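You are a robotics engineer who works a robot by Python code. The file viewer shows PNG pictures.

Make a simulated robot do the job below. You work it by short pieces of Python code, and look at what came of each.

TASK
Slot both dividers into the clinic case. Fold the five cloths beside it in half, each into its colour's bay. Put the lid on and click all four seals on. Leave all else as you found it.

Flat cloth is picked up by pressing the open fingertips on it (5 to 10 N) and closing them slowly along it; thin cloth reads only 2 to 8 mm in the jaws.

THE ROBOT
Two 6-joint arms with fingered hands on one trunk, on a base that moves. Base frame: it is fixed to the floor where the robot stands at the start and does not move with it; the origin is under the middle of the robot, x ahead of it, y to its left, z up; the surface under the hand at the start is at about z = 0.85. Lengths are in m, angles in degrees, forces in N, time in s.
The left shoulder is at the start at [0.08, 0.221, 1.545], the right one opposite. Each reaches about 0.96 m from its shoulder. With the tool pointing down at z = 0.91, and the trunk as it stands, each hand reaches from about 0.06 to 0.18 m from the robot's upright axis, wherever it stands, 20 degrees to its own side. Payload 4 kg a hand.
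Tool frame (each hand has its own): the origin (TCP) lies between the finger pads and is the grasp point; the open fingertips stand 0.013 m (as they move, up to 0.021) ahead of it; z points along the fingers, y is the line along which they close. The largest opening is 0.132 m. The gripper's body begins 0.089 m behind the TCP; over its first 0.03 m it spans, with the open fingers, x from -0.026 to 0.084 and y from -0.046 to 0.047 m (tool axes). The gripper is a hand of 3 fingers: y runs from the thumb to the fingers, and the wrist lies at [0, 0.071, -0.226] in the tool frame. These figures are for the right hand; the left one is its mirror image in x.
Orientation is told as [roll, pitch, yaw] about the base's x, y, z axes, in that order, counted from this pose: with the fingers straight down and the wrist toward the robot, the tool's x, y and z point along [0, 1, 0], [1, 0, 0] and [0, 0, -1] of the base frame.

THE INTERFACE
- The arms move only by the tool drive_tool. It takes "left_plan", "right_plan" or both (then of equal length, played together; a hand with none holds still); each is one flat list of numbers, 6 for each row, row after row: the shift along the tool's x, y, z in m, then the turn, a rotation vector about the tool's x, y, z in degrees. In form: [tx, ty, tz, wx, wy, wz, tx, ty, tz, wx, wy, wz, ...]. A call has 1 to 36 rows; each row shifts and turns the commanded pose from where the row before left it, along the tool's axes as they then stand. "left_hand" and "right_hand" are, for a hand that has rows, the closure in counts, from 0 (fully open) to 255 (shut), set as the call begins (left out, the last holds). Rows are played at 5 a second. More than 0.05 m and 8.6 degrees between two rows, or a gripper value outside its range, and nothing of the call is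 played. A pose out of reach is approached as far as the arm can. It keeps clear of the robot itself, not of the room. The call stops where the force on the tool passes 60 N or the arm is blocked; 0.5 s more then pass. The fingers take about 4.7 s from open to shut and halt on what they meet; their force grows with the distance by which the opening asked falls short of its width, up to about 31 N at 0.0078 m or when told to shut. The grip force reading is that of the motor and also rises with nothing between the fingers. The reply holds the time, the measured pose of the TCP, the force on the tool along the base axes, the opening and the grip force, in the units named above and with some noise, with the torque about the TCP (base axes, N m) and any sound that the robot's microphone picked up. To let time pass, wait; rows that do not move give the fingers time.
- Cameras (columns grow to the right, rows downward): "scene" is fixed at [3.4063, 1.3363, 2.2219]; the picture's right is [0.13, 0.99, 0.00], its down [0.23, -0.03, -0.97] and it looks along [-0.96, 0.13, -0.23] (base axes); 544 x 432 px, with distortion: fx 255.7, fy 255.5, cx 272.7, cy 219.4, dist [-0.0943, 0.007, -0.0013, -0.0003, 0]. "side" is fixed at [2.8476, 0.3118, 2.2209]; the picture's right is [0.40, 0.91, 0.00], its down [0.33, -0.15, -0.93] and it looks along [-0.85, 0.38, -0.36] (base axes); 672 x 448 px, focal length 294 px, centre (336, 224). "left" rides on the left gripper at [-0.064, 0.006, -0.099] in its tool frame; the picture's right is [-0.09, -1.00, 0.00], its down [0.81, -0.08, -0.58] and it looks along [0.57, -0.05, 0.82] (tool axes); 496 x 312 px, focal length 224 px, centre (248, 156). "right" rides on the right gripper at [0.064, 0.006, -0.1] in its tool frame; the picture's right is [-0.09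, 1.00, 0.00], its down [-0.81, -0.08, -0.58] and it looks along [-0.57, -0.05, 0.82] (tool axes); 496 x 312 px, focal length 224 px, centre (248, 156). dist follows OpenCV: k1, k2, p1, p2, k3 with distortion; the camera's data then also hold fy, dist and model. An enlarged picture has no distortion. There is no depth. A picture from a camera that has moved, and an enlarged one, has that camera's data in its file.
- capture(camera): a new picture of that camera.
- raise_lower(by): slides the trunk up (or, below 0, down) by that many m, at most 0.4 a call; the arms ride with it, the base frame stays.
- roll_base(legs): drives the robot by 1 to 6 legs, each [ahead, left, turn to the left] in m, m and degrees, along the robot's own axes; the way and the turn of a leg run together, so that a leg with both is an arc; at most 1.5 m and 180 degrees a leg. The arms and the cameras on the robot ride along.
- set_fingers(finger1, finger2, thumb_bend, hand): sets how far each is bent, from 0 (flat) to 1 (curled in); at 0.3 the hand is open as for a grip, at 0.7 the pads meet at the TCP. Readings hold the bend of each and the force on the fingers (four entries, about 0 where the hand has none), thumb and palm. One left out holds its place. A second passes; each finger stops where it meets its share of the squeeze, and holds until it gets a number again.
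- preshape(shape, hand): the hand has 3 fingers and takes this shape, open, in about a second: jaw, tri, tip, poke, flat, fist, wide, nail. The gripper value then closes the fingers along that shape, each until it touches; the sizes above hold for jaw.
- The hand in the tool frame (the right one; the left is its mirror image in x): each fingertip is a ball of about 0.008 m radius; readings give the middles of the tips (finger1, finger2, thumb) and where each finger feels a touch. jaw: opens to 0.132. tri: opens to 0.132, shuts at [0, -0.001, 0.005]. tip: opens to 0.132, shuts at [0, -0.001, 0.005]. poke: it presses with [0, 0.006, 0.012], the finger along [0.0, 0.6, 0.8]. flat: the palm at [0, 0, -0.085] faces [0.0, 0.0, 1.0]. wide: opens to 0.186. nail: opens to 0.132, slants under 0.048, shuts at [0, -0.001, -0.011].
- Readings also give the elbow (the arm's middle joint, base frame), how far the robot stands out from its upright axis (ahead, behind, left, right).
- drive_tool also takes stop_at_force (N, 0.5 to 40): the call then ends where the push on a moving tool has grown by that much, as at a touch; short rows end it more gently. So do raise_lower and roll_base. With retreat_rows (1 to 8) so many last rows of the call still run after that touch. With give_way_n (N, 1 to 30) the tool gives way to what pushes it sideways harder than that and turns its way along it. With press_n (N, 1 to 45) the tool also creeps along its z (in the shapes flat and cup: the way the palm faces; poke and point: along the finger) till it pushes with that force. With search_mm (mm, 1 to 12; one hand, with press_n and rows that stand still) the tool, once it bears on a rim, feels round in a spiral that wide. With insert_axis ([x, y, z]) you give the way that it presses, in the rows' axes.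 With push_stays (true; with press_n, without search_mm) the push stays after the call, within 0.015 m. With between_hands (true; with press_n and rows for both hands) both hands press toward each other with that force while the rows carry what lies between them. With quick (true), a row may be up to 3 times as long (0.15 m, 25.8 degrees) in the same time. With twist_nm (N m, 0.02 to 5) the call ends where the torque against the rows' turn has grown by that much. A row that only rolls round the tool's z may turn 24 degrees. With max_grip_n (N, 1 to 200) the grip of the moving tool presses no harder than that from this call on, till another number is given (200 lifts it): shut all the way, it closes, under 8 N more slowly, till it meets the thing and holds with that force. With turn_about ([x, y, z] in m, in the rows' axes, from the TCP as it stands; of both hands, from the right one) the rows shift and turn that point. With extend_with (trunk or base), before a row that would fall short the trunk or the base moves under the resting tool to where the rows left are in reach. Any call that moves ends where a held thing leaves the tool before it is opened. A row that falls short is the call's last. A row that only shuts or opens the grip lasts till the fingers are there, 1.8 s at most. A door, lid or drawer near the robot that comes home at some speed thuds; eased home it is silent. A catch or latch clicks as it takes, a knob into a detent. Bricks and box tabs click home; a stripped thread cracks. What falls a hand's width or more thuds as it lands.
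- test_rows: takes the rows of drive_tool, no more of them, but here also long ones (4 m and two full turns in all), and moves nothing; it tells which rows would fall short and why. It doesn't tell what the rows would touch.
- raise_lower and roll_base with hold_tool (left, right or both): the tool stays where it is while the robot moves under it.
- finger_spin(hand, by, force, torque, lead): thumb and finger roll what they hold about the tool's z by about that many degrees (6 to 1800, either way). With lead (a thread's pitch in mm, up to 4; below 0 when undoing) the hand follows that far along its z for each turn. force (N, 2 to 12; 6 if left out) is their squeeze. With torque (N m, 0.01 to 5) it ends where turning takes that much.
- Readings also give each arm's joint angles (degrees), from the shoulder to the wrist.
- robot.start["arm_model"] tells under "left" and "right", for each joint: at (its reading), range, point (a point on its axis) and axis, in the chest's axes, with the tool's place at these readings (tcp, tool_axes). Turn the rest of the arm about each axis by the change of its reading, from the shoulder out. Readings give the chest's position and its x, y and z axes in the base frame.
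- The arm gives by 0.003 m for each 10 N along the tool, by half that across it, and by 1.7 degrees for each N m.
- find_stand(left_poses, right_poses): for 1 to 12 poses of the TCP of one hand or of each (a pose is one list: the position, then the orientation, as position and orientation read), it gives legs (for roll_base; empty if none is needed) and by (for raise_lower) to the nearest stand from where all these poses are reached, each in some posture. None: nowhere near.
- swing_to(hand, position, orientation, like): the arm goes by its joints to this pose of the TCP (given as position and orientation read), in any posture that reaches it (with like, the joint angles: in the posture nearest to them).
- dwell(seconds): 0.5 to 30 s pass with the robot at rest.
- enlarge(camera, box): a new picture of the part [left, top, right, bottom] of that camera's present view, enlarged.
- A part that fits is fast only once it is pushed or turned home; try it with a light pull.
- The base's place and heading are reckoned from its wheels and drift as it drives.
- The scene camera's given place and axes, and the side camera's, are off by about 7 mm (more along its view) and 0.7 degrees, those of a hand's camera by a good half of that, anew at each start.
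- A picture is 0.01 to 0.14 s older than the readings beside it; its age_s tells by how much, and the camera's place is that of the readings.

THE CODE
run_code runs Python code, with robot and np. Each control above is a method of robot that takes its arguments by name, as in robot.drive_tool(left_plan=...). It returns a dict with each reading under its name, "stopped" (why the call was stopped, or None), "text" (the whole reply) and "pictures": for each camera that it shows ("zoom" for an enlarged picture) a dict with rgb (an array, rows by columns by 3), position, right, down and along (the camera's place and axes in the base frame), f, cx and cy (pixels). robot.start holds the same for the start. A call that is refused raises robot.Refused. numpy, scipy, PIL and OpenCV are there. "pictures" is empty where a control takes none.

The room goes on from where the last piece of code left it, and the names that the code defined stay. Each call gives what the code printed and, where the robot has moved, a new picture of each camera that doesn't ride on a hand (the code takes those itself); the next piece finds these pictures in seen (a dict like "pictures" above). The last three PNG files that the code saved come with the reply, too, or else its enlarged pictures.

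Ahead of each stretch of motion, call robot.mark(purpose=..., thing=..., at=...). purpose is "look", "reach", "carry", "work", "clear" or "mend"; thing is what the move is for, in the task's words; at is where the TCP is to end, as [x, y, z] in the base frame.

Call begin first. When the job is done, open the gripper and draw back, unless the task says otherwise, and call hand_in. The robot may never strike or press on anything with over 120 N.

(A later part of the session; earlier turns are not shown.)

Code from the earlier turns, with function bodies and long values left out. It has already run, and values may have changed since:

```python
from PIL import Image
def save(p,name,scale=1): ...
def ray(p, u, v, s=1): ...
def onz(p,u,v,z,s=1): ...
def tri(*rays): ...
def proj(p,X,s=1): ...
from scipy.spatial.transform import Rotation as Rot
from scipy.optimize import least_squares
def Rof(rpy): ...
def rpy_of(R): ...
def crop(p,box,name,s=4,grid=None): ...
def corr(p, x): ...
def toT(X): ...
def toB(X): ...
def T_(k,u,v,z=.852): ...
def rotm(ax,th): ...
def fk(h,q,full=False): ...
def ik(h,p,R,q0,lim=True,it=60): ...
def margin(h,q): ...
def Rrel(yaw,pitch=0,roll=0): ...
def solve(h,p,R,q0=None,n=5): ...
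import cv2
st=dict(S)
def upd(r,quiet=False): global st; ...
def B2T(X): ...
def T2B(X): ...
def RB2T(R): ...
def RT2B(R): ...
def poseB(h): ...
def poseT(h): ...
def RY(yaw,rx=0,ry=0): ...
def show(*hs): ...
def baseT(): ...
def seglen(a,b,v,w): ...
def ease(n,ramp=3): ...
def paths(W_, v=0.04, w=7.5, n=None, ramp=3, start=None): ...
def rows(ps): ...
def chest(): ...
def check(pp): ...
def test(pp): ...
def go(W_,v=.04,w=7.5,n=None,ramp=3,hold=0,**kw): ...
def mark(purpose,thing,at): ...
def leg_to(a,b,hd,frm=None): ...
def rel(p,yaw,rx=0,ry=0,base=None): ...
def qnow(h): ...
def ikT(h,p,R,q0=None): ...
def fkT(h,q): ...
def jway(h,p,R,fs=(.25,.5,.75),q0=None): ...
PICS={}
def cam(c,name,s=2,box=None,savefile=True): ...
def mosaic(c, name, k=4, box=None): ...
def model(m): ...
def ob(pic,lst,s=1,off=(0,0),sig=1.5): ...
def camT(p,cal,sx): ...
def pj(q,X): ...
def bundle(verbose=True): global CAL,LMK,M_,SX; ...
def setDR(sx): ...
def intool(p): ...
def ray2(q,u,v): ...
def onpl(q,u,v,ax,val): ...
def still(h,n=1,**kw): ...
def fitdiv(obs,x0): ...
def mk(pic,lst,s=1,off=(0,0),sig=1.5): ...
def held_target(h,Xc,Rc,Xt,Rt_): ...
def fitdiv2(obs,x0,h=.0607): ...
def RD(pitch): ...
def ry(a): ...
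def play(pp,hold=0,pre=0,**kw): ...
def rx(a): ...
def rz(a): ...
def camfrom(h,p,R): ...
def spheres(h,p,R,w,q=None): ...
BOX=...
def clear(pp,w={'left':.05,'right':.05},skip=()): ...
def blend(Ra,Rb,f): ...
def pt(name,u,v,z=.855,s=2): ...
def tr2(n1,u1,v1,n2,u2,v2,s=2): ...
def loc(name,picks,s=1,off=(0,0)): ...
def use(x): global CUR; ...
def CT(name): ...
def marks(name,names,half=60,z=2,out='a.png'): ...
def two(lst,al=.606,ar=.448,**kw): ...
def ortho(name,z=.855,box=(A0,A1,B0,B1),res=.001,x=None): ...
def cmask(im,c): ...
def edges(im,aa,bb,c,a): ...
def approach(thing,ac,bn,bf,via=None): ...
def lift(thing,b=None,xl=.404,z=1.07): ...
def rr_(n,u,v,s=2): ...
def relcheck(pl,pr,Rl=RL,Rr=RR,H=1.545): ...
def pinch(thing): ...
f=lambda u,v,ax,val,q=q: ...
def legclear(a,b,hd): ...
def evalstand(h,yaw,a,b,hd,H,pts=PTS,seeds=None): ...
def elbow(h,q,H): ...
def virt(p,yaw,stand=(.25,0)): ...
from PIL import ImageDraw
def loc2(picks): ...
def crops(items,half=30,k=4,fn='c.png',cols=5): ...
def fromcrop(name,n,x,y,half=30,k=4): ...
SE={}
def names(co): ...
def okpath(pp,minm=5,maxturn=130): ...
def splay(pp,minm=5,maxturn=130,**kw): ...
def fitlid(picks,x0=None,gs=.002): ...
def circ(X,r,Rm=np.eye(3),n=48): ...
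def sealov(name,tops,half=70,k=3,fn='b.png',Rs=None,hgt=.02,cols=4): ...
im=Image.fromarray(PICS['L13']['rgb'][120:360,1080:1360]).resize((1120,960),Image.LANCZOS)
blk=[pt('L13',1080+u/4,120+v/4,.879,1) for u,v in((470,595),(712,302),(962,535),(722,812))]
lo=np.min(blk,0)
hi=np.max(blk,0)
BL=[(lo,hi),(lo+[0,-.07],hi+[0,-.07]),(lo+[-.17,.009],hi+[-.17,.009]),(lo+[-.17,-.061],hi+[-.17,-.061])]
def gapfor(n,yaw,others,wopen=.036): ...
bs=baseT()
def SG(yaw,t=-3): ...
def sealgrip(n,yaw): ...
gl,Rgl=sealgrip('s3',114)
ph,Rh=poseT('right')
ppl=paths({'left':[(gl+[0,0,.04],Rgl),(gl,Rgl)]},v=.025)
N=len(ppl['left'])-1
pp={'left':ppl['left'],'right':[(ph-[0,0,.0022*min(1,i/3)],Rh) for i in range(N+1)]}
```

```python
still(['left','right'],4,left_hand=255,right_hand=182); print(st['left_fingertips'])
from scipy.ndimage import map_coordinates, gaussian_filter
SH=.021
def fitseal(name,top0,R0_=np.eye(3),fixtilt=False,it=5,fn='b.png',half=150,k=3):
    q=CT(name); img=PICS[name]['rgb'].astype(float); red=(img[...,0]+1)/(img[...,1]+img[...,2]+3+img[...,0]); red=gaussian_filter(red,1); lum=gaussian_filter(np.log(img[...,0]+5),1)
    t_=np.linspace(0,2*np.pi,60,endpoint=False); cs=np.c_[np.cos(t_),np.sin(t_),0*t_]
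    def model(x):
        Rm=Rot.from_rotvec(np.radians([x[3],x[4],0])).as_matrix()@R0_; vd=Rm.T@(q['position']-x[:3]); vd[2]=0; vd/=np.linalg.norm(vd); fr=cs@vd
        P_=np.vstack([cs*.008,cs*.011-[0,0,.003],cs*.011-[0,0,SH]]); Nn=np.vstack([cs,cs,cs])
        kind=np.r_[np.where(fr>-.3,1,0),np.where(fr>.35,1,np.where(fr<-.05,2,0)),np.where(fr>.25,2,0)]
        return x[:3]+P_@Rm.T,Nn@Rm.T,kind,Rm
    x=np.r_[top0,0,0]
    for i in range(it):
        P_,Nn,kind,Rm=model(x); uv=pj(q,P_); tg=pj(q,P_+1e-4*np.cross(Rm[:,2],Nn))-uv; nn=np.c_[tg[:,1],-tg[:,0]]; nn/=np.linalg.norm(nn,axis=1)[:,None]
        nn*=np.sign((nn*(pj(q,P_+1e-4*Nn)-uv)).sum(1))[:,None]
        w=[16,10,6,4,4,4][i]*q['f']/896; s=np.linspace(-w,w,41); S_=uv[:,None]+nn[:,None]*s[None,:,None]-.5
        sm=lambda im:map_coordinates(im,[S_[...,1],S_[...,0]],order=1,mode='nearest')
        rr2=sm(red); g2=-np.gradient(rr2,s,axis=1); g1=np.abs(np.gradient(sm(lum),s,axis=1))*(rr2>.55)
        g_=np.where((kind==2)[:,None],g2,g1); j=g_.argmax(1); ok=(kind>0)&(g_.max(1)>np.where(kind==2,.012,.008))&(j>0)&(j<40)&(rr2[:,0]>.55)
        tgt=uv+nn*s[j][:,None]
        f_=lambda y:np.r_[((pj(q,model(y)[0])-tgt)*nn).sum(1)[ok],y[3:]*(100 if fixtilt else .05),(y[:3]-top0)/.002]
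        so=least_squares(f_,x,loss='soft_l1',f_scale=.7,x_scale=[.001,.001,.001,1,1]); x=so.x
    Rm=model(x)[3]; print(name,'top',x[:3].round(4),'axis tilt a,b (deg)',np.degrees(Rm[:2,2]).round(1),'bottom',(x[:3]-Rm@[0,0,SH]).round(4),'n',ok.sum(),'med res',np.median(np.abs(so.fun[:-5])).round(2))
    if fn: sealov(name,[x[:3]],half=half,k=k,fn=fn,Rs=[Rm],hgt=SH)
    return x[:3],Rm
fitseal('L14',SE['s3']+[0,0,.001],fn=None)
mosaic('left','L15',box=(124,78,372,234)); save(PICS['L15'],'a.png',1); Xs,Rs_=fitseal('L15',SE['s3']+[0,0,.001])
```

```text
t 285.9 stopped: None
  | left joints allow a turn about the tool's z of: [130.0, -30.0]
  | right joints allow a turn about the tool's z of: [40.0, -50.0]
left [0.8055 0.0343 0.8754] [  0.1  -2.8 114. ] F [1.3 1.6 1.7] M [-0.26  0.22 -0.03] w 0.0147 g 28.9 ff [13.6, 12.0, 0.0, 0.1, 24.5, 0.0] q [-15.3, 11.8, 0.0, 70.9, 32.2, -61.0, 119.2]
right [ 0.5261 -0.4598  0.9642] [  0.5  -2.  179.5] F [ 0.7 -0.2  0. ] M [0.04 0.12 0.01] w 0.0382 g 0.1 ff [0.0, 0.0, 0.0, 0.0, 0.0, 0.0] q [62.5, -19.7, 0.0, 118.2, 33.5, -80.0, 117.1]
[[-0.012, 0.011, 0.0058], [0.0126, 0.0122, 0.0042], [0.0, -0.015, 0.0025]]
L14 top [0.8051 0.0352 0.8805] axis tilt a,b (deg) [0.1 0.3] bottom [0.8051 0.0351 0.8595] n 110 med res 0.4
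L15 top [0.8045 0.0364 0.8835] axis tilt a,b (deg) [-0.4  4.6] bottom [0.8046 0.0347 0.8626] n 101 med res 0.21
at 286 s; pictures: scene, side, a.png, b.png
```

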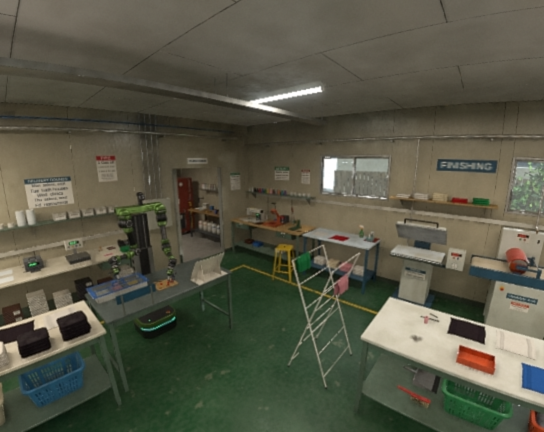

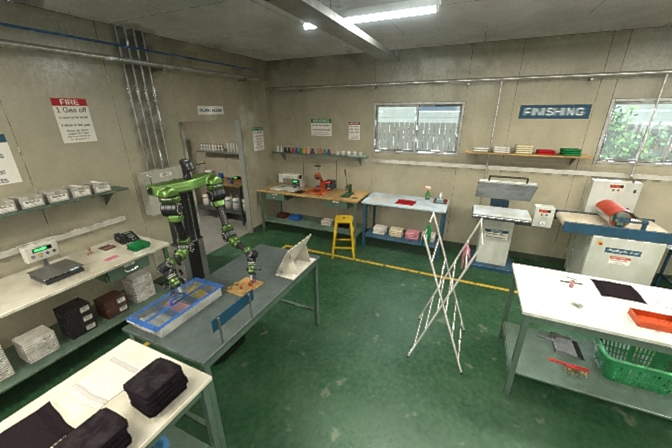

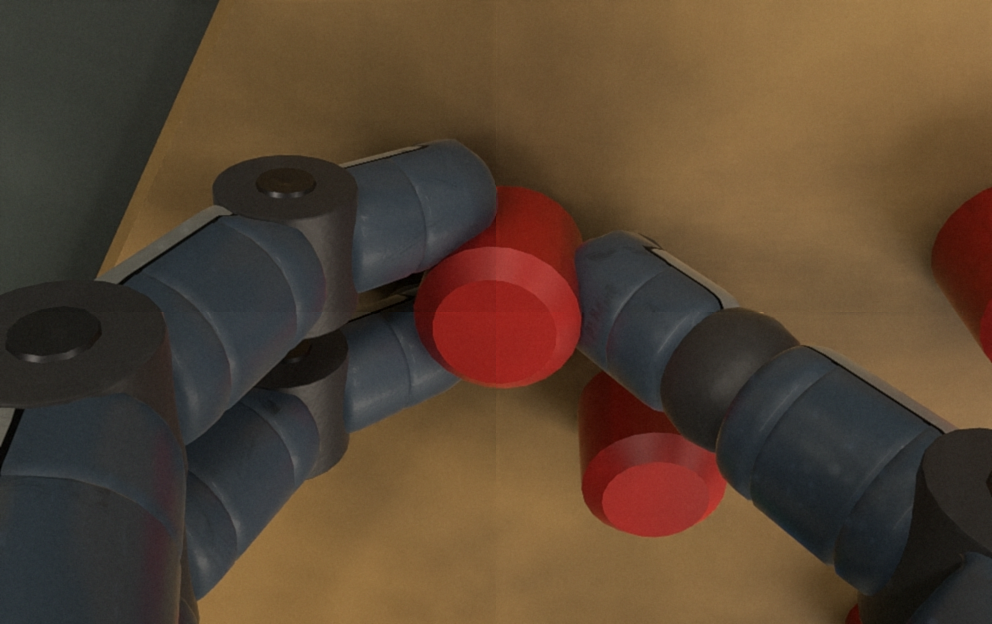

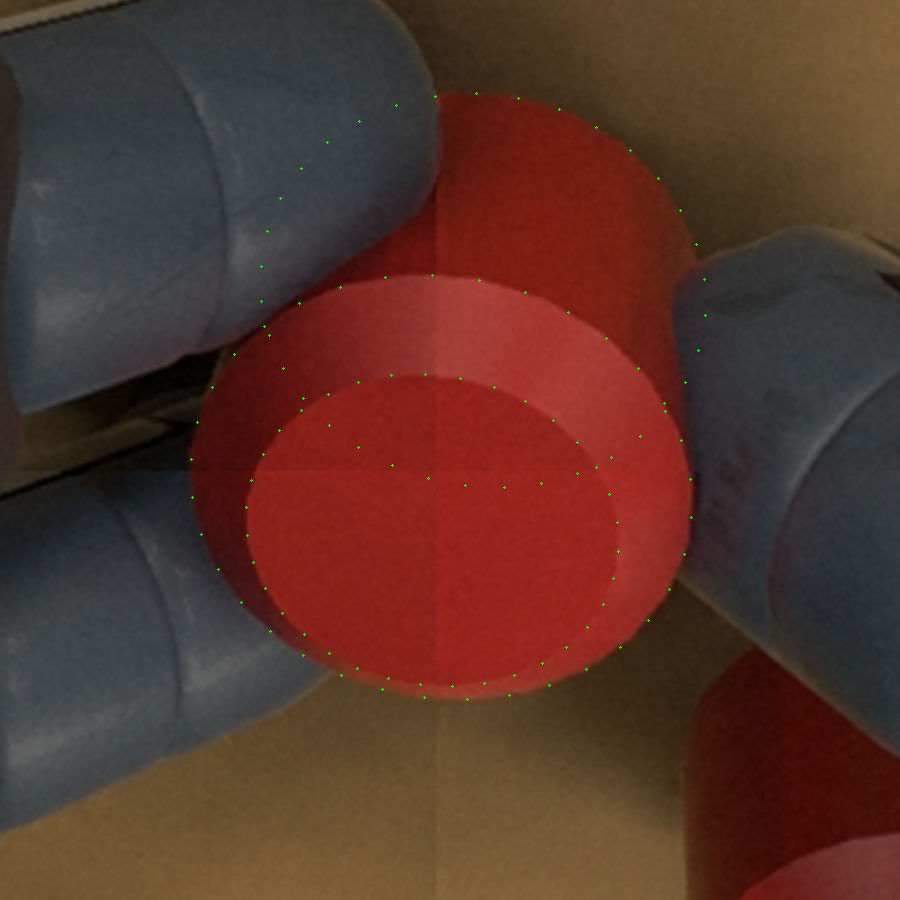

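```python
def sealgrip(n,yaw,z=.8778): R_=SG(yaw); g_=np.r_[SE[n][:2],0]-R_@[0,.0016,.0036]; g_[2]=z; return g_,R_
def inhand(h,Xs,Rs):
    p,R=poseT(h); return R.T@(Xs-Rs@[0,0,SH]-p),R.T@Rs[:,2]     # bottom centre and up axis in the tool frame
def over(hold,pin,yaw,dz):
    b_,u_=hold; R_=RY(yaw); w_=R_@u_; ax=np.cross(w_,[0,0,1]); R_=Rot.from_rotvec(ax/np.linalg.norm(ax)*np.arcsin(np.linalg.norm(ax))).as_matrix()@R_
    return np.array(pin)+[0,0,dz]-R_@b_,R_
HL=inhand('left',Xs,Rs_); print(HL)
BOX['case']=([.374,-.752,.85],[.678,-.169,.935]); BOX['handle']=([.516,-.527,.92],[.536,-.394,.968]); BOX['rack']=([.675,-.15,.85],[.885,.085,.881])
gr,Rgr=sealgrip('s1',-128); pl,Rl=poseT('left'); ph,Rh=poseT('right'); wl=np.array([.70,.16,.985])
pp=paths({'left':[(pl+[0,0,.04],Rl),((pl+wl)/2+[0,.02,.04],SG(100)),(wl+[.005,-.005,0],SG(88)),(wl,SG(85)),(wl,SG(85))],
          'right':[(ph+[0,0,.04],Rh),(np.array([.65,-.28,1.0]),SG(-150)),(gr+[-.015,-.025,.085],Rgr),(gr+[0,0,.035],Rgr),(gr,Rgr)]},v=.035,w=6.5); okpath(pp); clear(pp,{'left':.015,'right':.038},skip=('table',))
sL=over(HL,LMK['pinLN'],60,.022); print(sL[0],rpy_of(sL[1]))
bs=baseT()
for yl in(50,60,75):
    p_,R_=over(HL,LMK['pinLN'],yl,-.013); Rz_=rz(-bs[2]); 
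    for pin in('pinRN','pinRF'): relcheck((Rz_@(p_-[bs[0],bs[1],0])).round(3),(Rz_@(LMK[pin]-[bs[0],bs[1],0])).round(3),Rz_@R_,Rz_@SG(-185,-6))
```

```text
(array([0.0006, 0.0001, 0.0128]), array([-0.0243,  0.1257, -0.9918]))
left 21 rows; margin 10.2 err 0.0002 dq 4 turn 29.0 [   2.   -3.  107.   38. -105.   93.]
right 21 rows; margin 21.8 err 0.0002 dq 9 turn 52.5 [-16.   5.  80.  25. -56. 135.]
{('left', 'rack'): (-0.009, 1), ('right', 'case'): (0.024, 1), ('right', 'rack'): (-0.009, 20), ('right', 'handle'): (0.008, 1)}
[ 0.4142 -0.1874  0.9689] [-1.4043 -7.2231 60.0886]
[ 0.148 -0.177  0.934] [ 0.155 -0.726  0.934] {'left': (array([-75.,  -1.,  97.,  26., -76., 123.]), 32, np.float64(0.0002)), 'right': (array([ 86.,  19.,  70.,  34., -85.,  97.]), 21, np.float64(0.0001))} gap 0.139
[ 0.148 -0.177  0.934] [ 0.375 -0.724  0.934] {'left': (array([-75.,  -1.,  97.,  26., -76., 123.]), 32, np.float64(0.0002)), 'right': (array([ 63.,  31.,  52.,  31., -67., 113.]), 44, np.float64(0.0))} gap 0.167
[ 0.148 -0.177  0.934] [ 0.155 -0.726  0.934] {'left': (array([-76.,  -2.,  98.,  22., -71., 134.]), 31, np.float64(0.0002)), 'right': (array([ 86.,  19.,  70.,  34., -85.,  97.]), 21, np.float64(0.0001))} gap 0.139
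[ 0.148 -0.177  0.934] [ 0.375 -0.724  0.934] {'left': (array([-76.,  -2.,  98.,  22., -71., 134.]), 31, np.float64(0.0002)), 'right': (array([ 63.,  31.,  52.,  31., -67., 113.]), 44, np.float64(0.0))} gap 0.169
[ 0.149 -0.177  0.934] [ 0.155 -0.726  0.934] {'left': (array([-78.,  -3.,  99.,  15., -66., 150.]), 22, np.float64(0.0002)), 'right': (array([ 86.,  19.,  70.,  34., -85.,  97.]), 21, np.float64(0.0001))} gap 0.139
[ 0.149 -0.177  0.934] [ 0.375 -0.724  0.934] {'left': (array([-78.,  -3.,  99.,  15., -66., 150.]), 22, np.float64(0.0002)), 'right': (array([ 63.,  31.,  52.,  31., -67., 113.]), 44, np.float64(0.0))} gap 0.172
at 286 s; pictures: none, as the robot has not moved
```

```python
mark('reach','seal (second)',gr)
splay(pp,maxturn=60,hold=1)
mosaic('right','R14',box=(124,78,372,234)); save(PICS['R14'],'a.png',1); fitseal('R14',SE['s1']+[0,0,.0015])
mosaic('left','L15',box=(124,78,372,234)); p_,R_=poseT('left'); Xs,Rs_=fitseal('L15',p_+R_@(HL[0]+HL[1]*SH),fn='c.png'); print(inhand('left',Xs,Rs_))
```

```text
left 21 rows; margin 10.2 err 0.0002 dq 4 turn 29.0 [   2.   -3.  107.   38. -105.   93.]
right 21 rows; margin 21.8 err 0.0002 dq 9 turn 52.5 [-16.   5.  80.  25. -56. 135.]
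t 290.9 stopped: None
  | left joints allow a turn about the tool's z of: [10.0, -80.0]
  | right joints allow a turn about the tool's z of: [20.0, -320.0]
left [0.6998 0.1605 0.9845] [ 0.  -3.2 85. ] F [1.4 0.7 1.2] M [-0.11  0.24 -0.04] w 0.0147 g 30.7 ff [16.8, 14.5, 0.0, 0.0, 29.1, 0.2] q [1.5, -3.7, 0.0, 107.7, 38.0, -104.8, 93.5]
right [ 0.768  -0.0737  0.8758] [   0.1   -3.1 -127.7] F [0.6 0.5 1.7] M [0.02 0.09 0.03] w 0.0382 g 0.1 ff [0.0, 0.0, 0.1, 0.0, 1.4, 0.1] q [-16.4, 3.8, 0.0, 81.1, 25.1, -56.2, 135.0]
R14 top [ 0.7691 -0.0769  0.8823] axis tilt a,b (deg) [-0.5 -0.2] bottom [ 0.7692 -0.0768  0.8613] n 109 med res 0.23
L15 top [0.6995 0.1626 0.9927] axis tilt a,b (deg) [1.3 2.3] bottom [0.699  0.1618 0.9717] n 99 med res 0.35
(array([0.0009, 0.0005, 0.0128]), array([-0.0192,  0.0983, -0.995 ]))
at 291 s; pictures: scene, side, a.png, b.png, c.png
```

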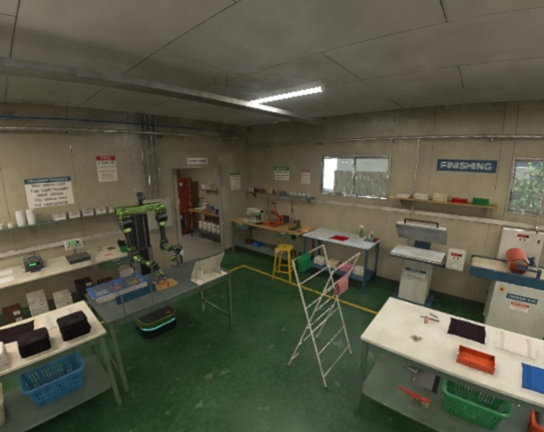

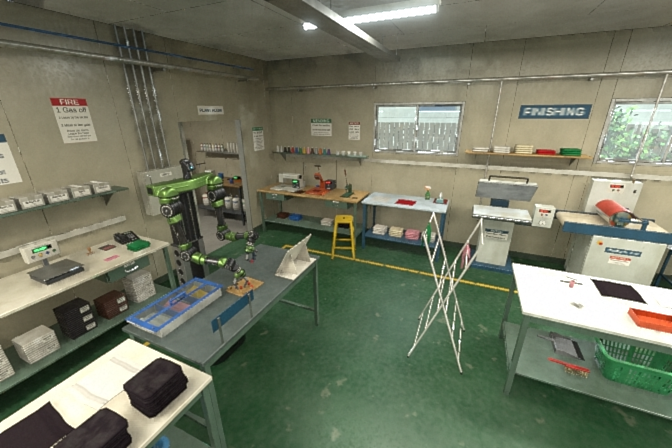

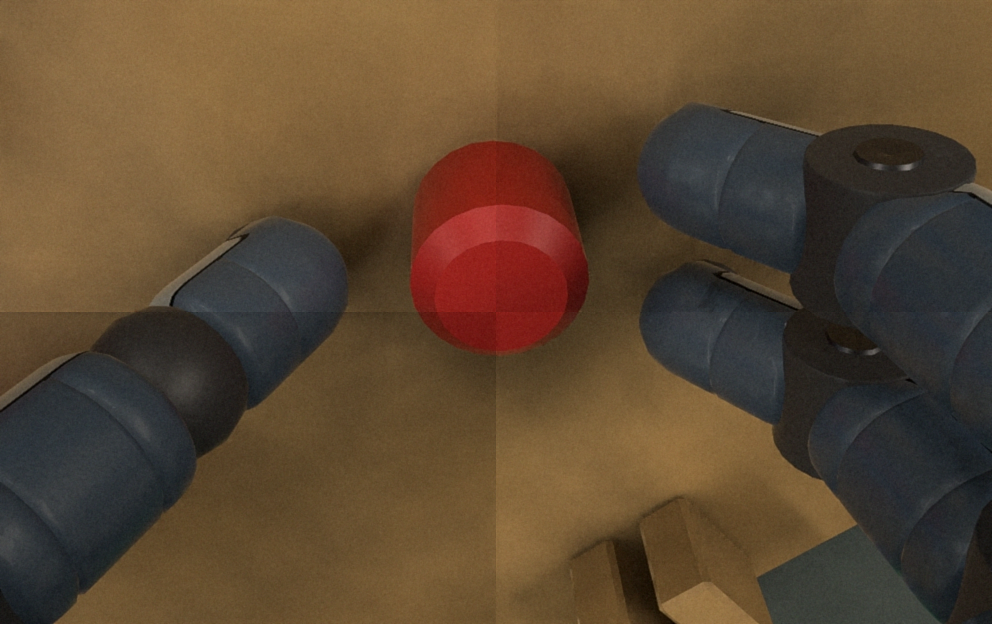

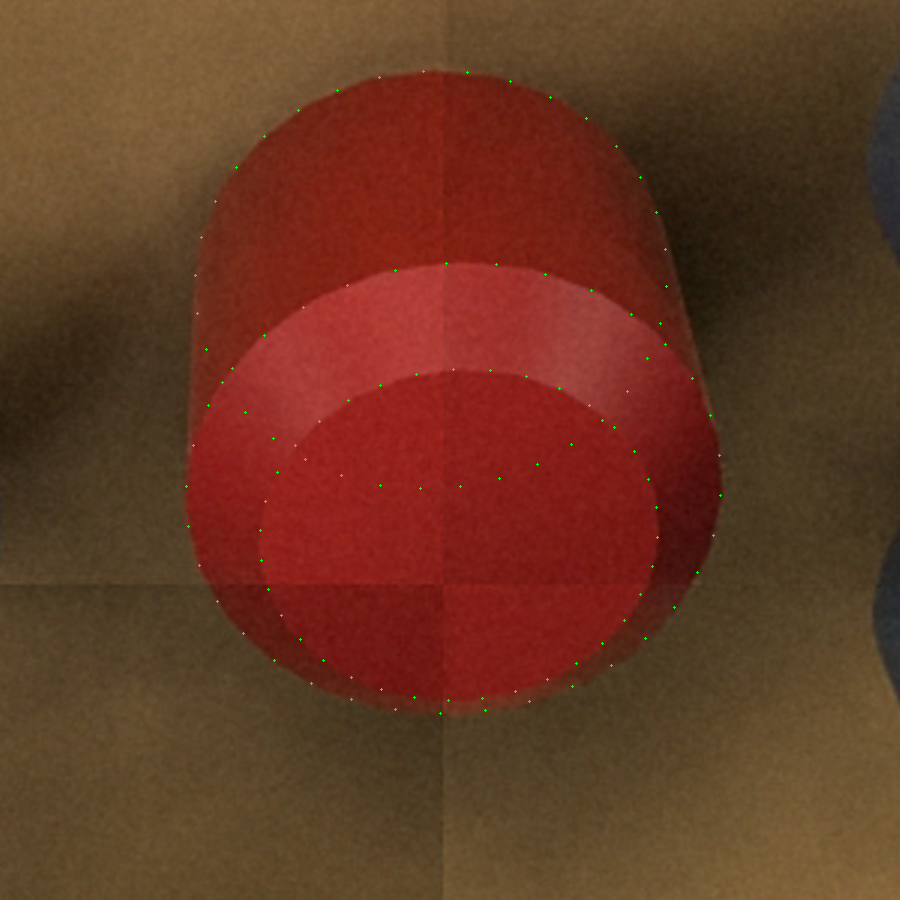

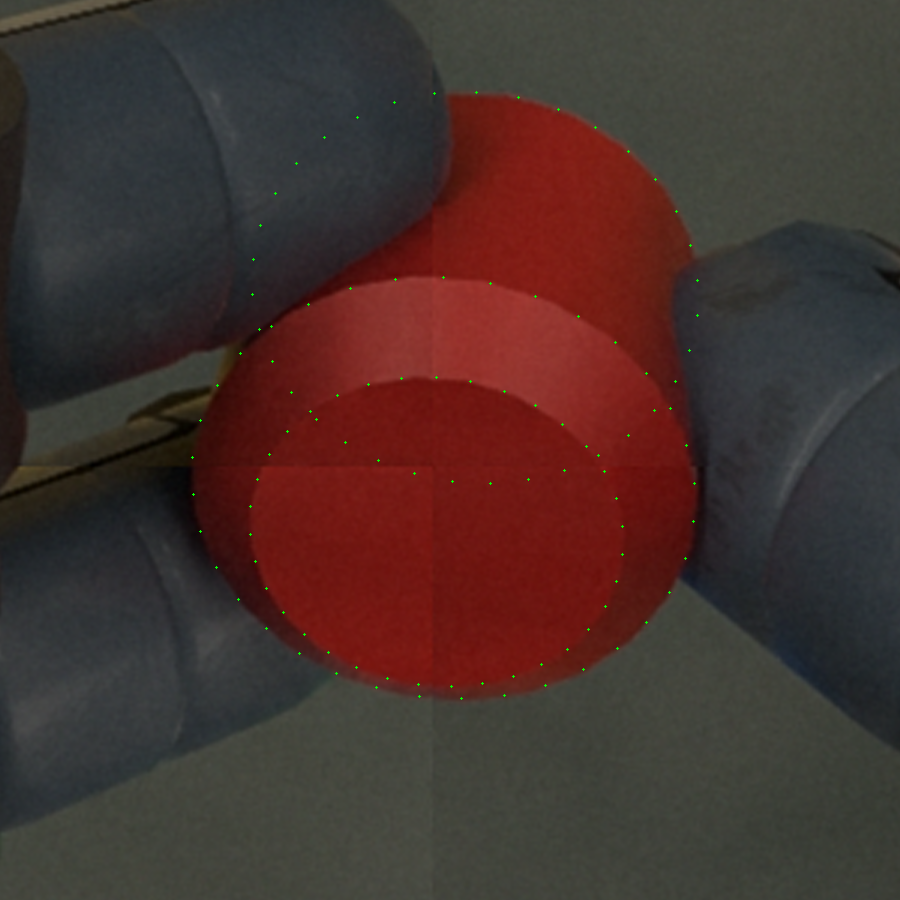

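```python
ph,Rh=poseT('right'); g_=np.r_[.7691,-.0769,0]-Rh@[0,.0016,.0036]; g_[2]=ph[2]+.0045
pp=paths({'right':[(g_,Rh)]},n=1,ramp=1); splay(pp,maxturn=3,hold=4,right_hand=255); print(st['right_fingertips'])
mosaic('right','R15',box=(124,78,372,234)); Xs2,Rs2=fitseal('R15',np.array([.7691,-.0769,.884])); HR=inhand('right',Xs2,Rs2); print(HR); HL=inhand('left',Xs,Rs_)
```

```text
right 1 rows; margin 37.2 err 0.0001 dq 1 turn 0.0 [-16.   5.  81.  25. -57. 135.]
t 293.3 stopped: None
  | right joints allow a turn about the tool's z of: [20.0, -130.0]
right [ 0.7701 -0.0759  0.8793] [   0.1   -3.2 -127.7] F [ 0.3  0.2 -0.7] M [-0.02  0.03  0.01] w 0.0145 g 21.3 ff [9.9, 11.2, 0.0, 0.0, 20.0, 0.0] q [-16.1, 4.0, 0.0, 81.6, 25.1, -57.0, 135.0]
[[0.0119, 0.0134, 0.0056], [-0.012, 0.0148, 0.0049], [-0.0002, -0.014, 0.0033]]
R15 top [ 0.7675 -0.0787  0.8819] axis tilt a,b (deg) [-1.9 -1.3] bottom [ 0.7681 -0.0783  0.8609] n 88 med res 0.57
(array([-0.0001,  0.0021,  0.0186]), array([-0.0101,  0.0936, -0.9956]))
at 293 s; pictures: scene, side, b.png
```

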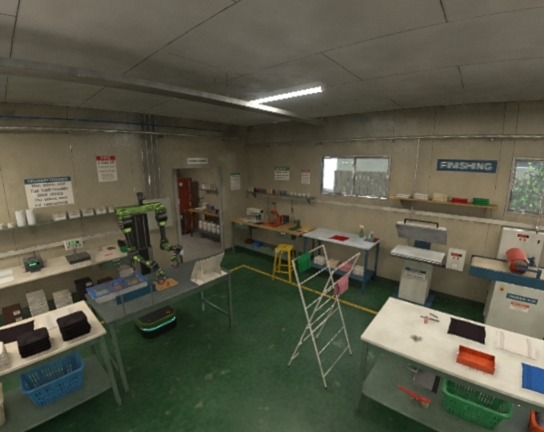

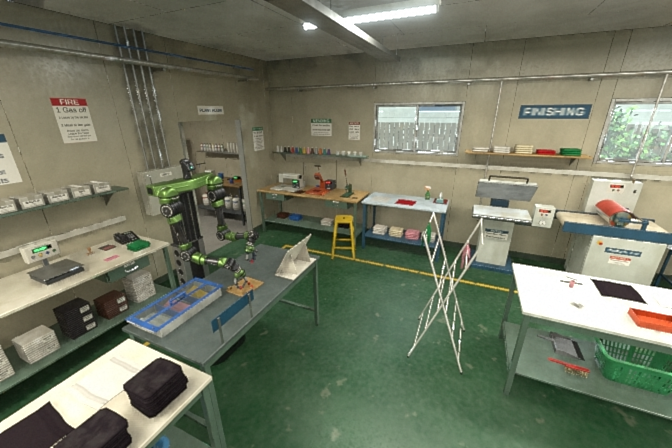

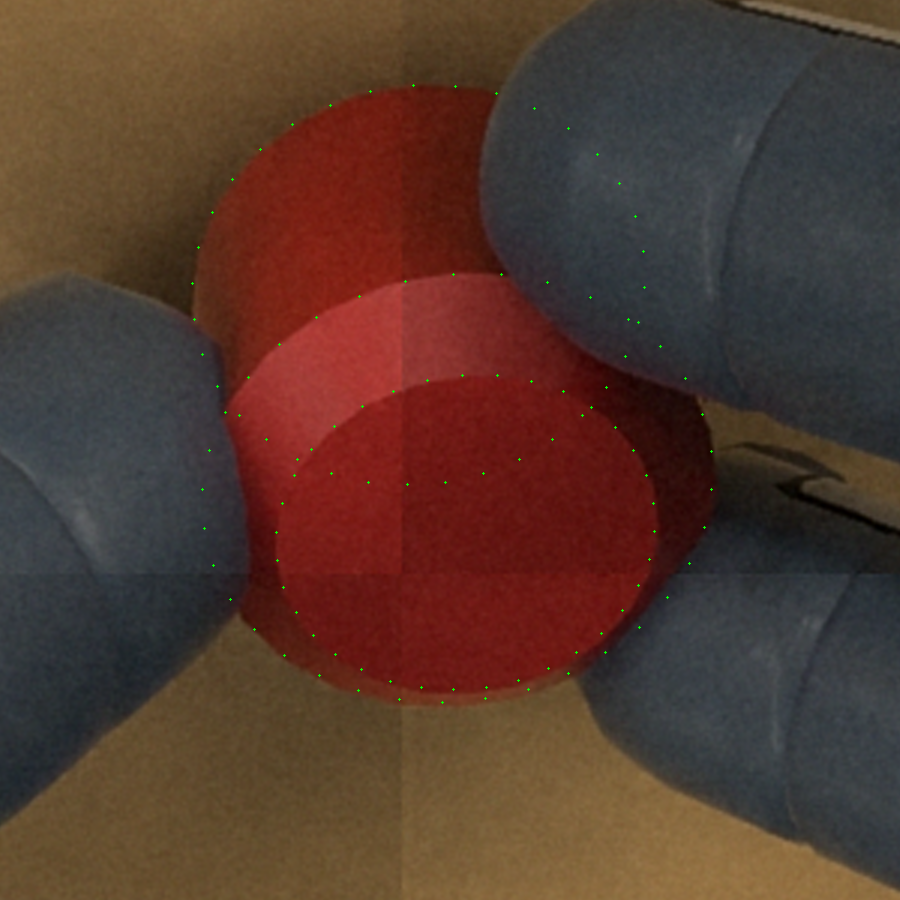

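```python
tl,Rtl=over(HL,LMK['pinLN'],60,.02); tr,Rtr=over(HR,LMK['pinRN'],-183,.02); pl,Rl=poseT('left'); ph,Rh=poseT('right')
pp=paths({'right':[(ph+[0,0,.045],Rh),(np.array([.75,-.17,.99]),SG(-135)),(np.array([.65,-.47,1.015]),SG(-160)),(tr+[.03,.035,.028],Rtr),(tr,Rtr)],
          'left':[(pl,Rl),(pl+[-.02,-.005,0],SG(83)),(np.array([.56,.04,.99]),SG(72,-5)),(tl+[.02,.03,.015],Rtl),(tl,Rtl)]},v=.04,w=6.5); okpath(pp); clear(pp,{'left':.015,'right':.015},skip=('table',))
r=robot.test_rows(left_plan=rows(pp['left']),right_plan=rows(pp['right'])); print(r['text'])
```

```text
right 23 rows; margin 18.1 err 0.0001 dq 7 turn 55.3 [ 87.  20.  76.  34. -92.  99.]
left 23 rows; margin 9.2 err 0.0002 dq 7 turn 25.1 [-76.  -2. 104.  23. -76. 135.]
{('left', 'case'): (0.018, 23), ('right', 'case'): (0.023, 23), ('right', 'rack'): (-0.005, 1), ('right', 'handle'): (0.05, 16)}
every row is in reach
left fingertips at the last pose, as now bent (base frame): [[0.457, 0.139, 0.964], [0.433, 0.135, 0.963], [0.451, 0.111, 0.963]]
right fingertips at the last pose, as now bent (base frame): [[0.824, -0.289, 0.966], [0.807, -0.272, 0.967], [0.837, -0.263, 0.966]]
at 293 s; pictures: scene, side
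```

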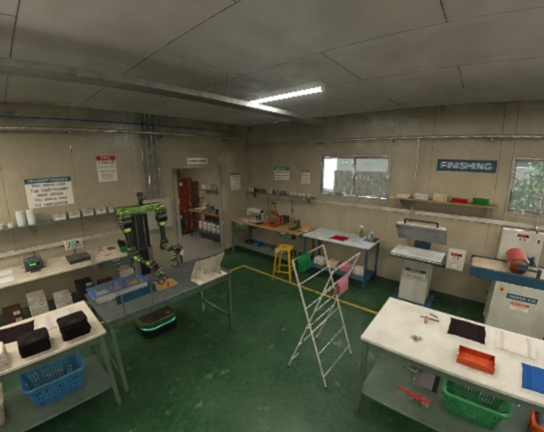

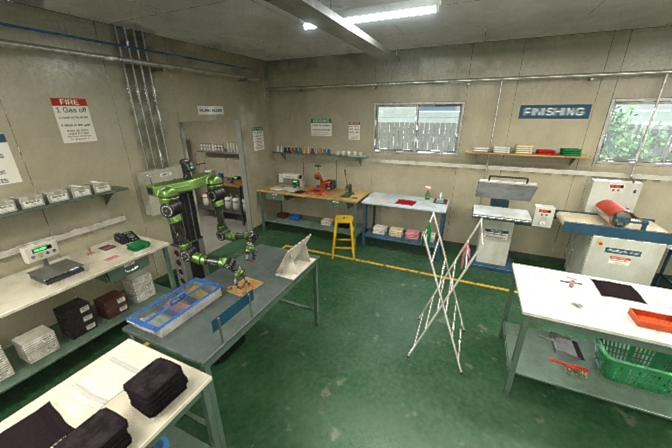

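```python
mark('carry','seals (first and second)',tr)
splay(pp,maxturn=60,hold=1)
mosaic('left','L16',box=(124,39,372,195),k=4); mosaic('right','R16',box=(124,39,372,195),k=4)
p_,R_=poseT('left'); Xs,Rs_=fitseal('L16',p_+R_@(HL[0]+HL[1]*SH),fn=None); HL=inhand('left',Xs,Rs_)
p_,R_=poseT('right'); Xs2,Rs2=fitseal('R16',p_+R_@(HR[0]+HR[1]*SH),fn=None); HR=inhand('right',Xs2,Rs2); print(HL,HR)
def pinov(name,pin,fn,half=110,k=4,zl=.9215):
    q=CT(name); u,v=pj(q,pin)
    M=np.array([[k,0,k*(half-u+.5)-.5],[0,k,k*(half-v+.5)-.5]]); im=Image.fromarray(cv2.warpAffine(PICS[name]['rgb'],M,(2*half*k,2*half*k),flags=cv2.INTER_CUBIC)); d=ImageDraw.Draw(im)
    for z,r_,col in((pin[2],.00225,(0,255,0)),(pin[2]-.005,.0042,(255,255,0)),(zl,.0042,(255,0,255))):
        for x_,y_ in (pj(q,circ([pin[0],pin[1],z],r_,n=24))-[u,v]+half)*k-.5: d.ellipse([x_-1.5,y_-1.5,x_+1.5,y_+1.5],fill=col)
    im.save(fn)
pinov('L16',LMK['pinLN'],'a.png'); pinov('R16',LMK['pinRN'],'b.png'); cam('side','S1',2,box=[115,308,151,332])
```

```text
right 23 rows; margin 18.1 err 0.0001 dq 7 turn 55.3 [ 87.  20.  76.  34. -92.  99.]
left 23 rows; margin 9.2 err 0.0002 dq 7 turn 25.1 [-76.  -2. 104.  23. -76. 135.]
t 299.4 stopped: None
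  | left joints allow a turn about the tool's z of: [60.0, -30.0]
  | right joints allow a turn about the tool's z of: [70.0, -40.0]
right [ 0.4194 -0.738   0.97  ] [ -0.8  -5.4 177. ] F [ 0.8  0.2 -0.2] M [-0.02  0.14  0.01] w 0.0145 g 21.9 ff [10.5, 12.6, 0.0, 0.0, 21.1, 0.1] q [87.0, 19.6, 0.0, 76.4, 34.6, -92.2, 98.5]
left [ 0.4151 -0.1889  0.9665] [-1.3 -5.5 60.4] F [1.5 0.4 0.5] M [-0.09  0.25 -0.01] w 0.0147 g 30.9 ff [16.8, 14.7, 0.0, 0.1, 28.4, 0.1] q [-76.0, -2.8, 0.0, 104.0, 23.0, -75.1, 135.3]
L16 top [ 0.4151 -0.1876  0.9753] axis tilt a,b (deg) [-0.2 -0.6] bottom [ 0.4151 -0.1874  0.9543] n 96 med res 0.38
R16 top [ 0.4164 -0.7378  0.9734] axis tilt a,b (deg) [ 2.1 -0.8] bottom [ 0.4157 -0.7375  0.9524] n 81 med res 0.22
(array([0.001 , 0.0001, 0.0123]), array([-0.0246,  0.085 , -0.9961])) (array([-0.    ,  0.0021,  0.0179]), array([-0.0019,  0.0569, -0.9984]))
at 299 s; pictures: scene, side, a.png, b.png, S1.png
```

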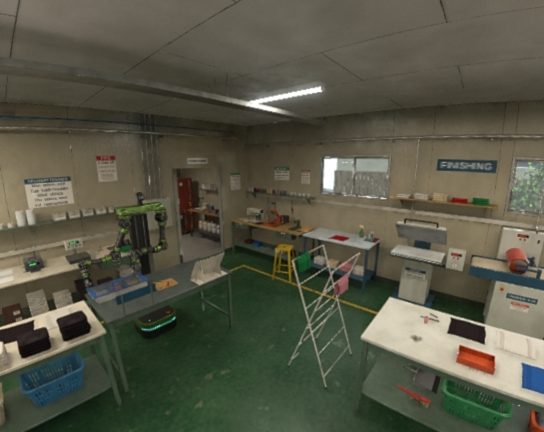

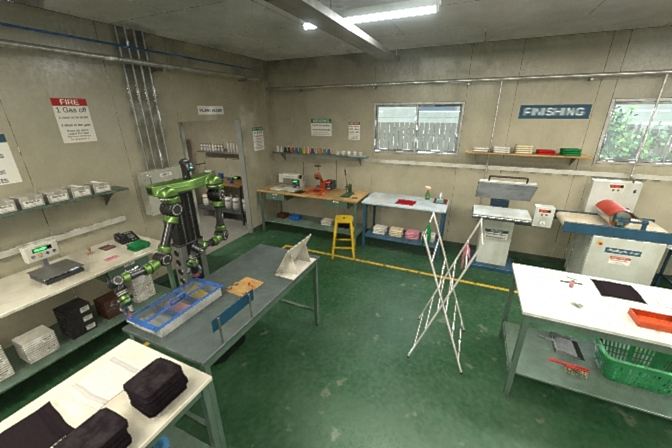

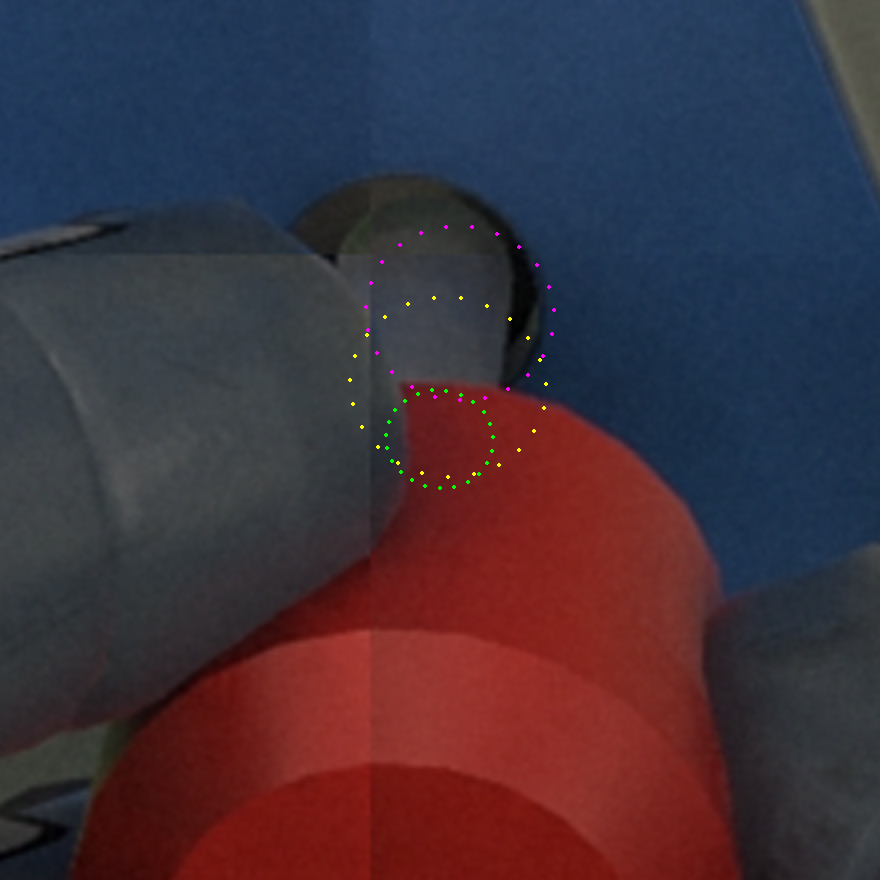

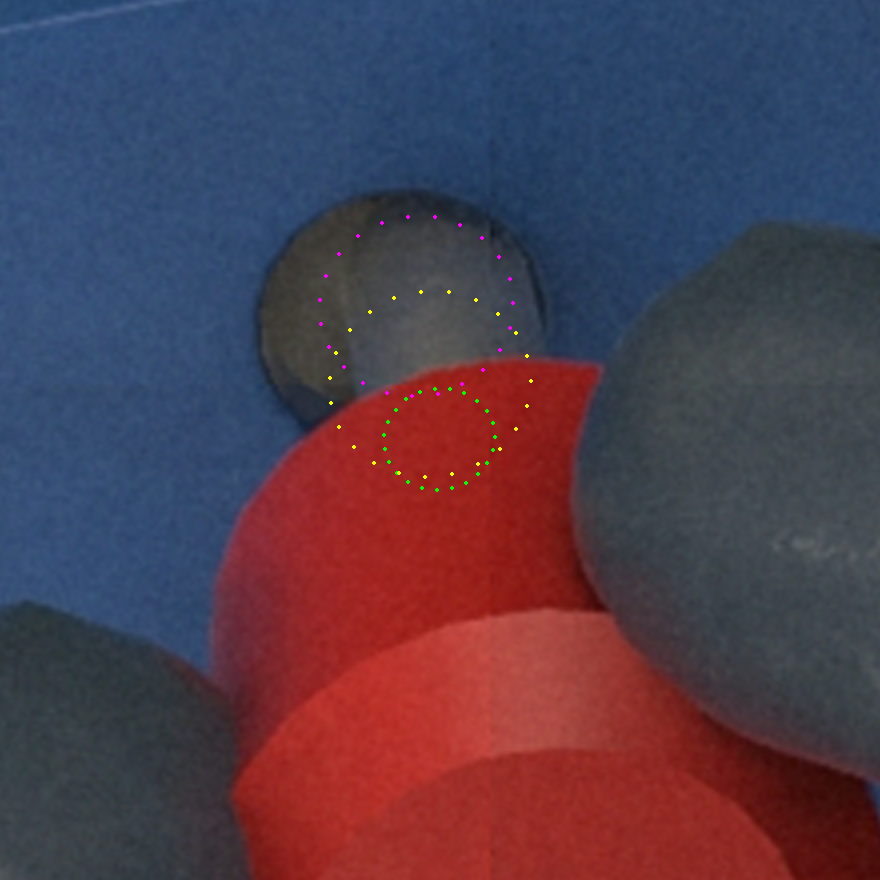

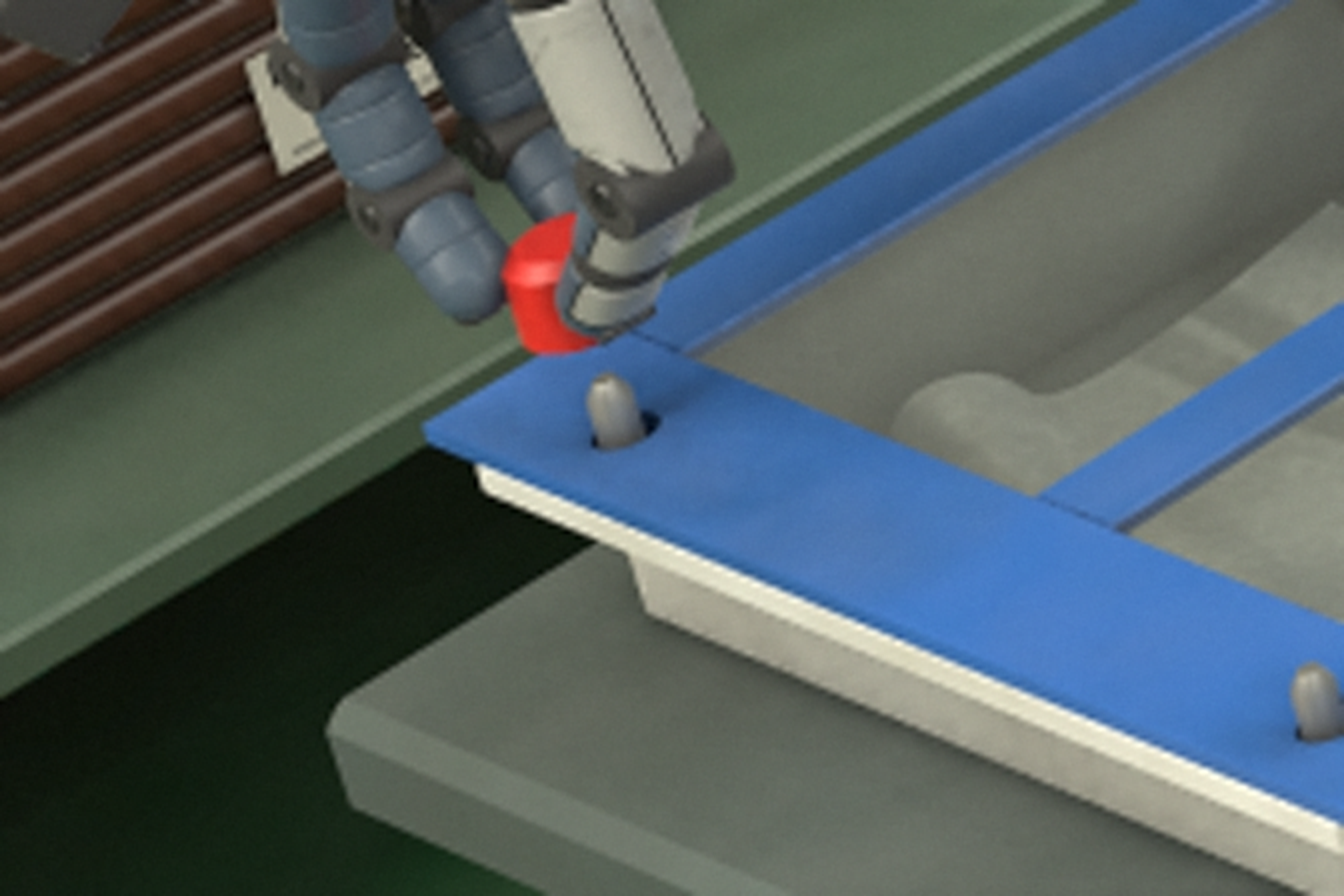

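```python
def crop2ray(name,ref,x,y,half=110,k=4):
    u,v=pj(CT(name),ref); return u+(x+.5)/k-half-.5,v+(y+.5)/k-half-.5
def pinov(name,pin,ref,half=60,k=7):
    q=CT(name); u,v=pj(q,np.r_[ref[:2],.924])
    M=np.array([[k,0,k*(half-u+.5)-.5],[0,k,k*(half-v+.5)-.5]]); a_=cv2.warpAffine(cv2.GaussianBlur(PICS[name]['rgb'],(0,0),.7),M,(2*half*k,2*half*k),flags=cv2.INTER_CUBIC).astype(float)
    a_=np.clip((a_/np.percentile(a_[...,1],97))**.9*235,0,255).astype('u1'); im=Image.fromarray(a_); d=ImageDraw.Draw(im)
    for z,r_,col in((.9342,.002,(0,255,0)),(.929,.004,(255,255,0)),(.916,.004,(255,0,255))):
        for x_,y_ in (pj(q,circ([pin[0],pin[1],z],r_,n=24))-[u,v]+half)*k-.5: d.ellipse([x_-1.5,y_-1.5,x_+1.5,y_+1.5],fill=col)
    return np.array(im)
PL=np.r_[pt('L16',*crop2ray('L16',LMK['pinLN'],427,277),.916,1),.9342]; PR=np.r_[pt('R16',*crop2ray('R16',LMK['pinRN'],435,286),.916,1),.9342]
print(PL,PL-LMK['pinLN'],PR,PR-LMK['pinRN'])
Image.fromarray(np.hstack([pinov('L16',PL,PL),pinov('R16',PR,PR)])).save('a.png')
```

```text
[ 0.415  -0.1838  0.9342] [ 0.0002  0.002  -0.    ] [ 0.4162 -0.7352  0.9342] [-0.001   0.0016 -0.    ]
at 299 s; pictures: a.png
```

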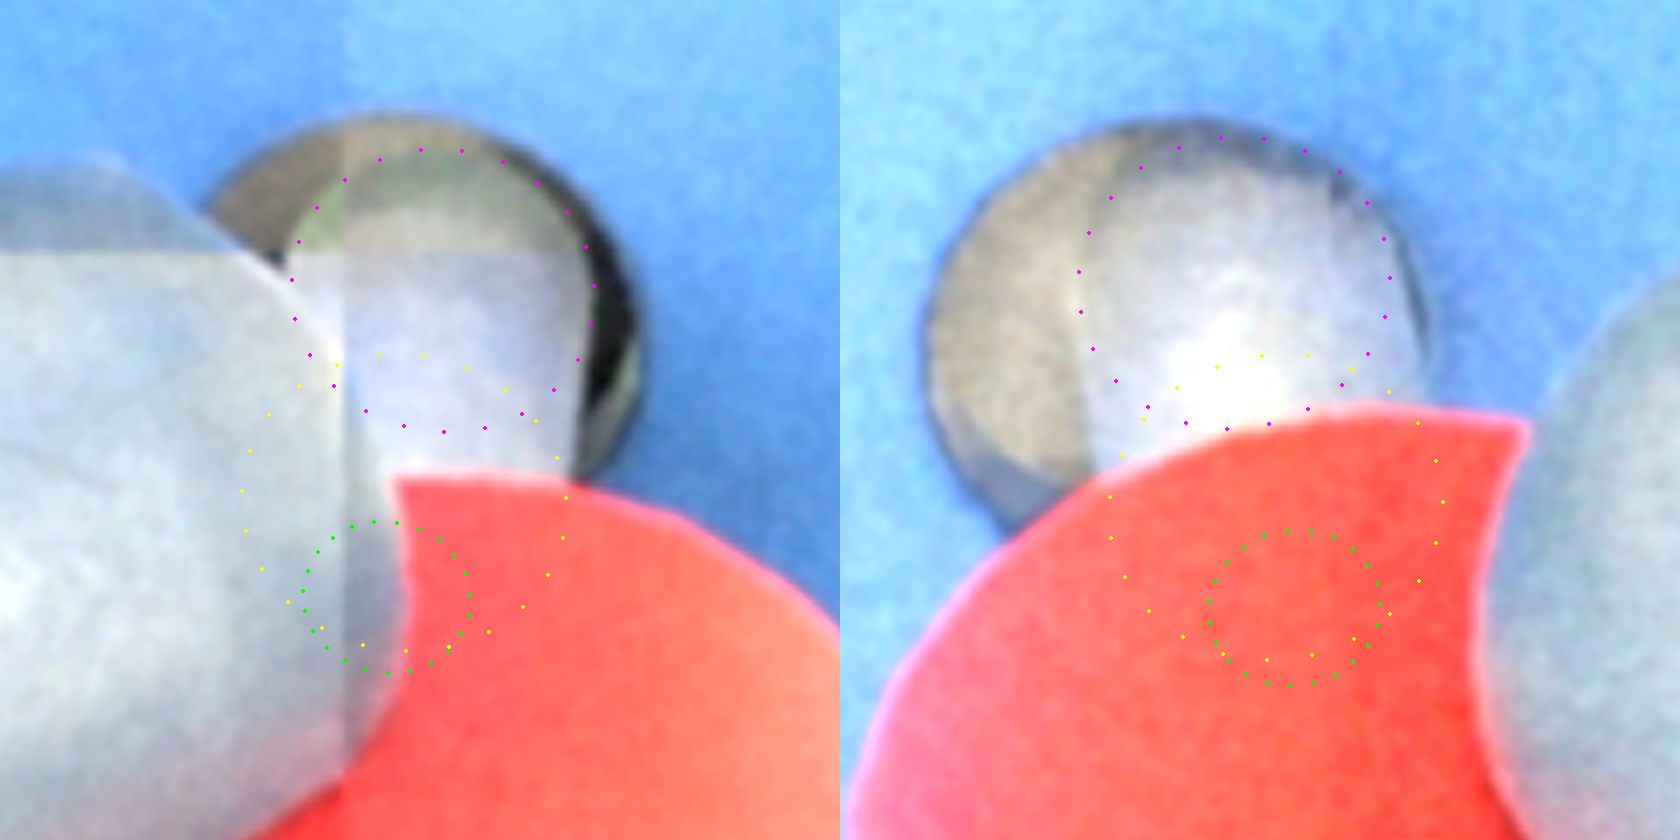

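```python
q=CT('R16'); print('depth of hole at z .9215',(np.r_[PR[:2],.9215]-q['position'])@q['along'],'from its size',.0123*896/72.1)
q=CT('S1'); im=Image.fromarray(PICS['S1']['rgb'][80:260,220:400]).resize((900,900),Image.BICUBIC); d=ImageDraw.Draw(im)
for C_,col in((circ(Xs2,.008,Rs2,24),(0,255,0)),(circ(Xs2-Rs2@[0,0,SH],.011,Rs2,24),(0,255,0)),(circ(Xs2-Rs2@[0,0,.003],.011,Rs2,24),(0,255,0)),(circ(PR,.002,n=12),(255,255,0)),(circ(np.r_[PR[:2],.9215],.004,n=16),(255,255,0))):
    for x_,y_ in (pj(q,C_)-[220,80])*5-.5: d.ellipse([x_-2,y_-2,x_+2,y_+2],fill=col)
im.save('a.png'); print(q['right'],q['down'])
```

```text
depth of hole at z .9215 0.1558745266227232 from its size 0.15285436893203885
[ 0.9102  0.4142 -0.0068] [ 0.1418 -0.3269 -0.9343]
at 299 s; pictures: a.png
```

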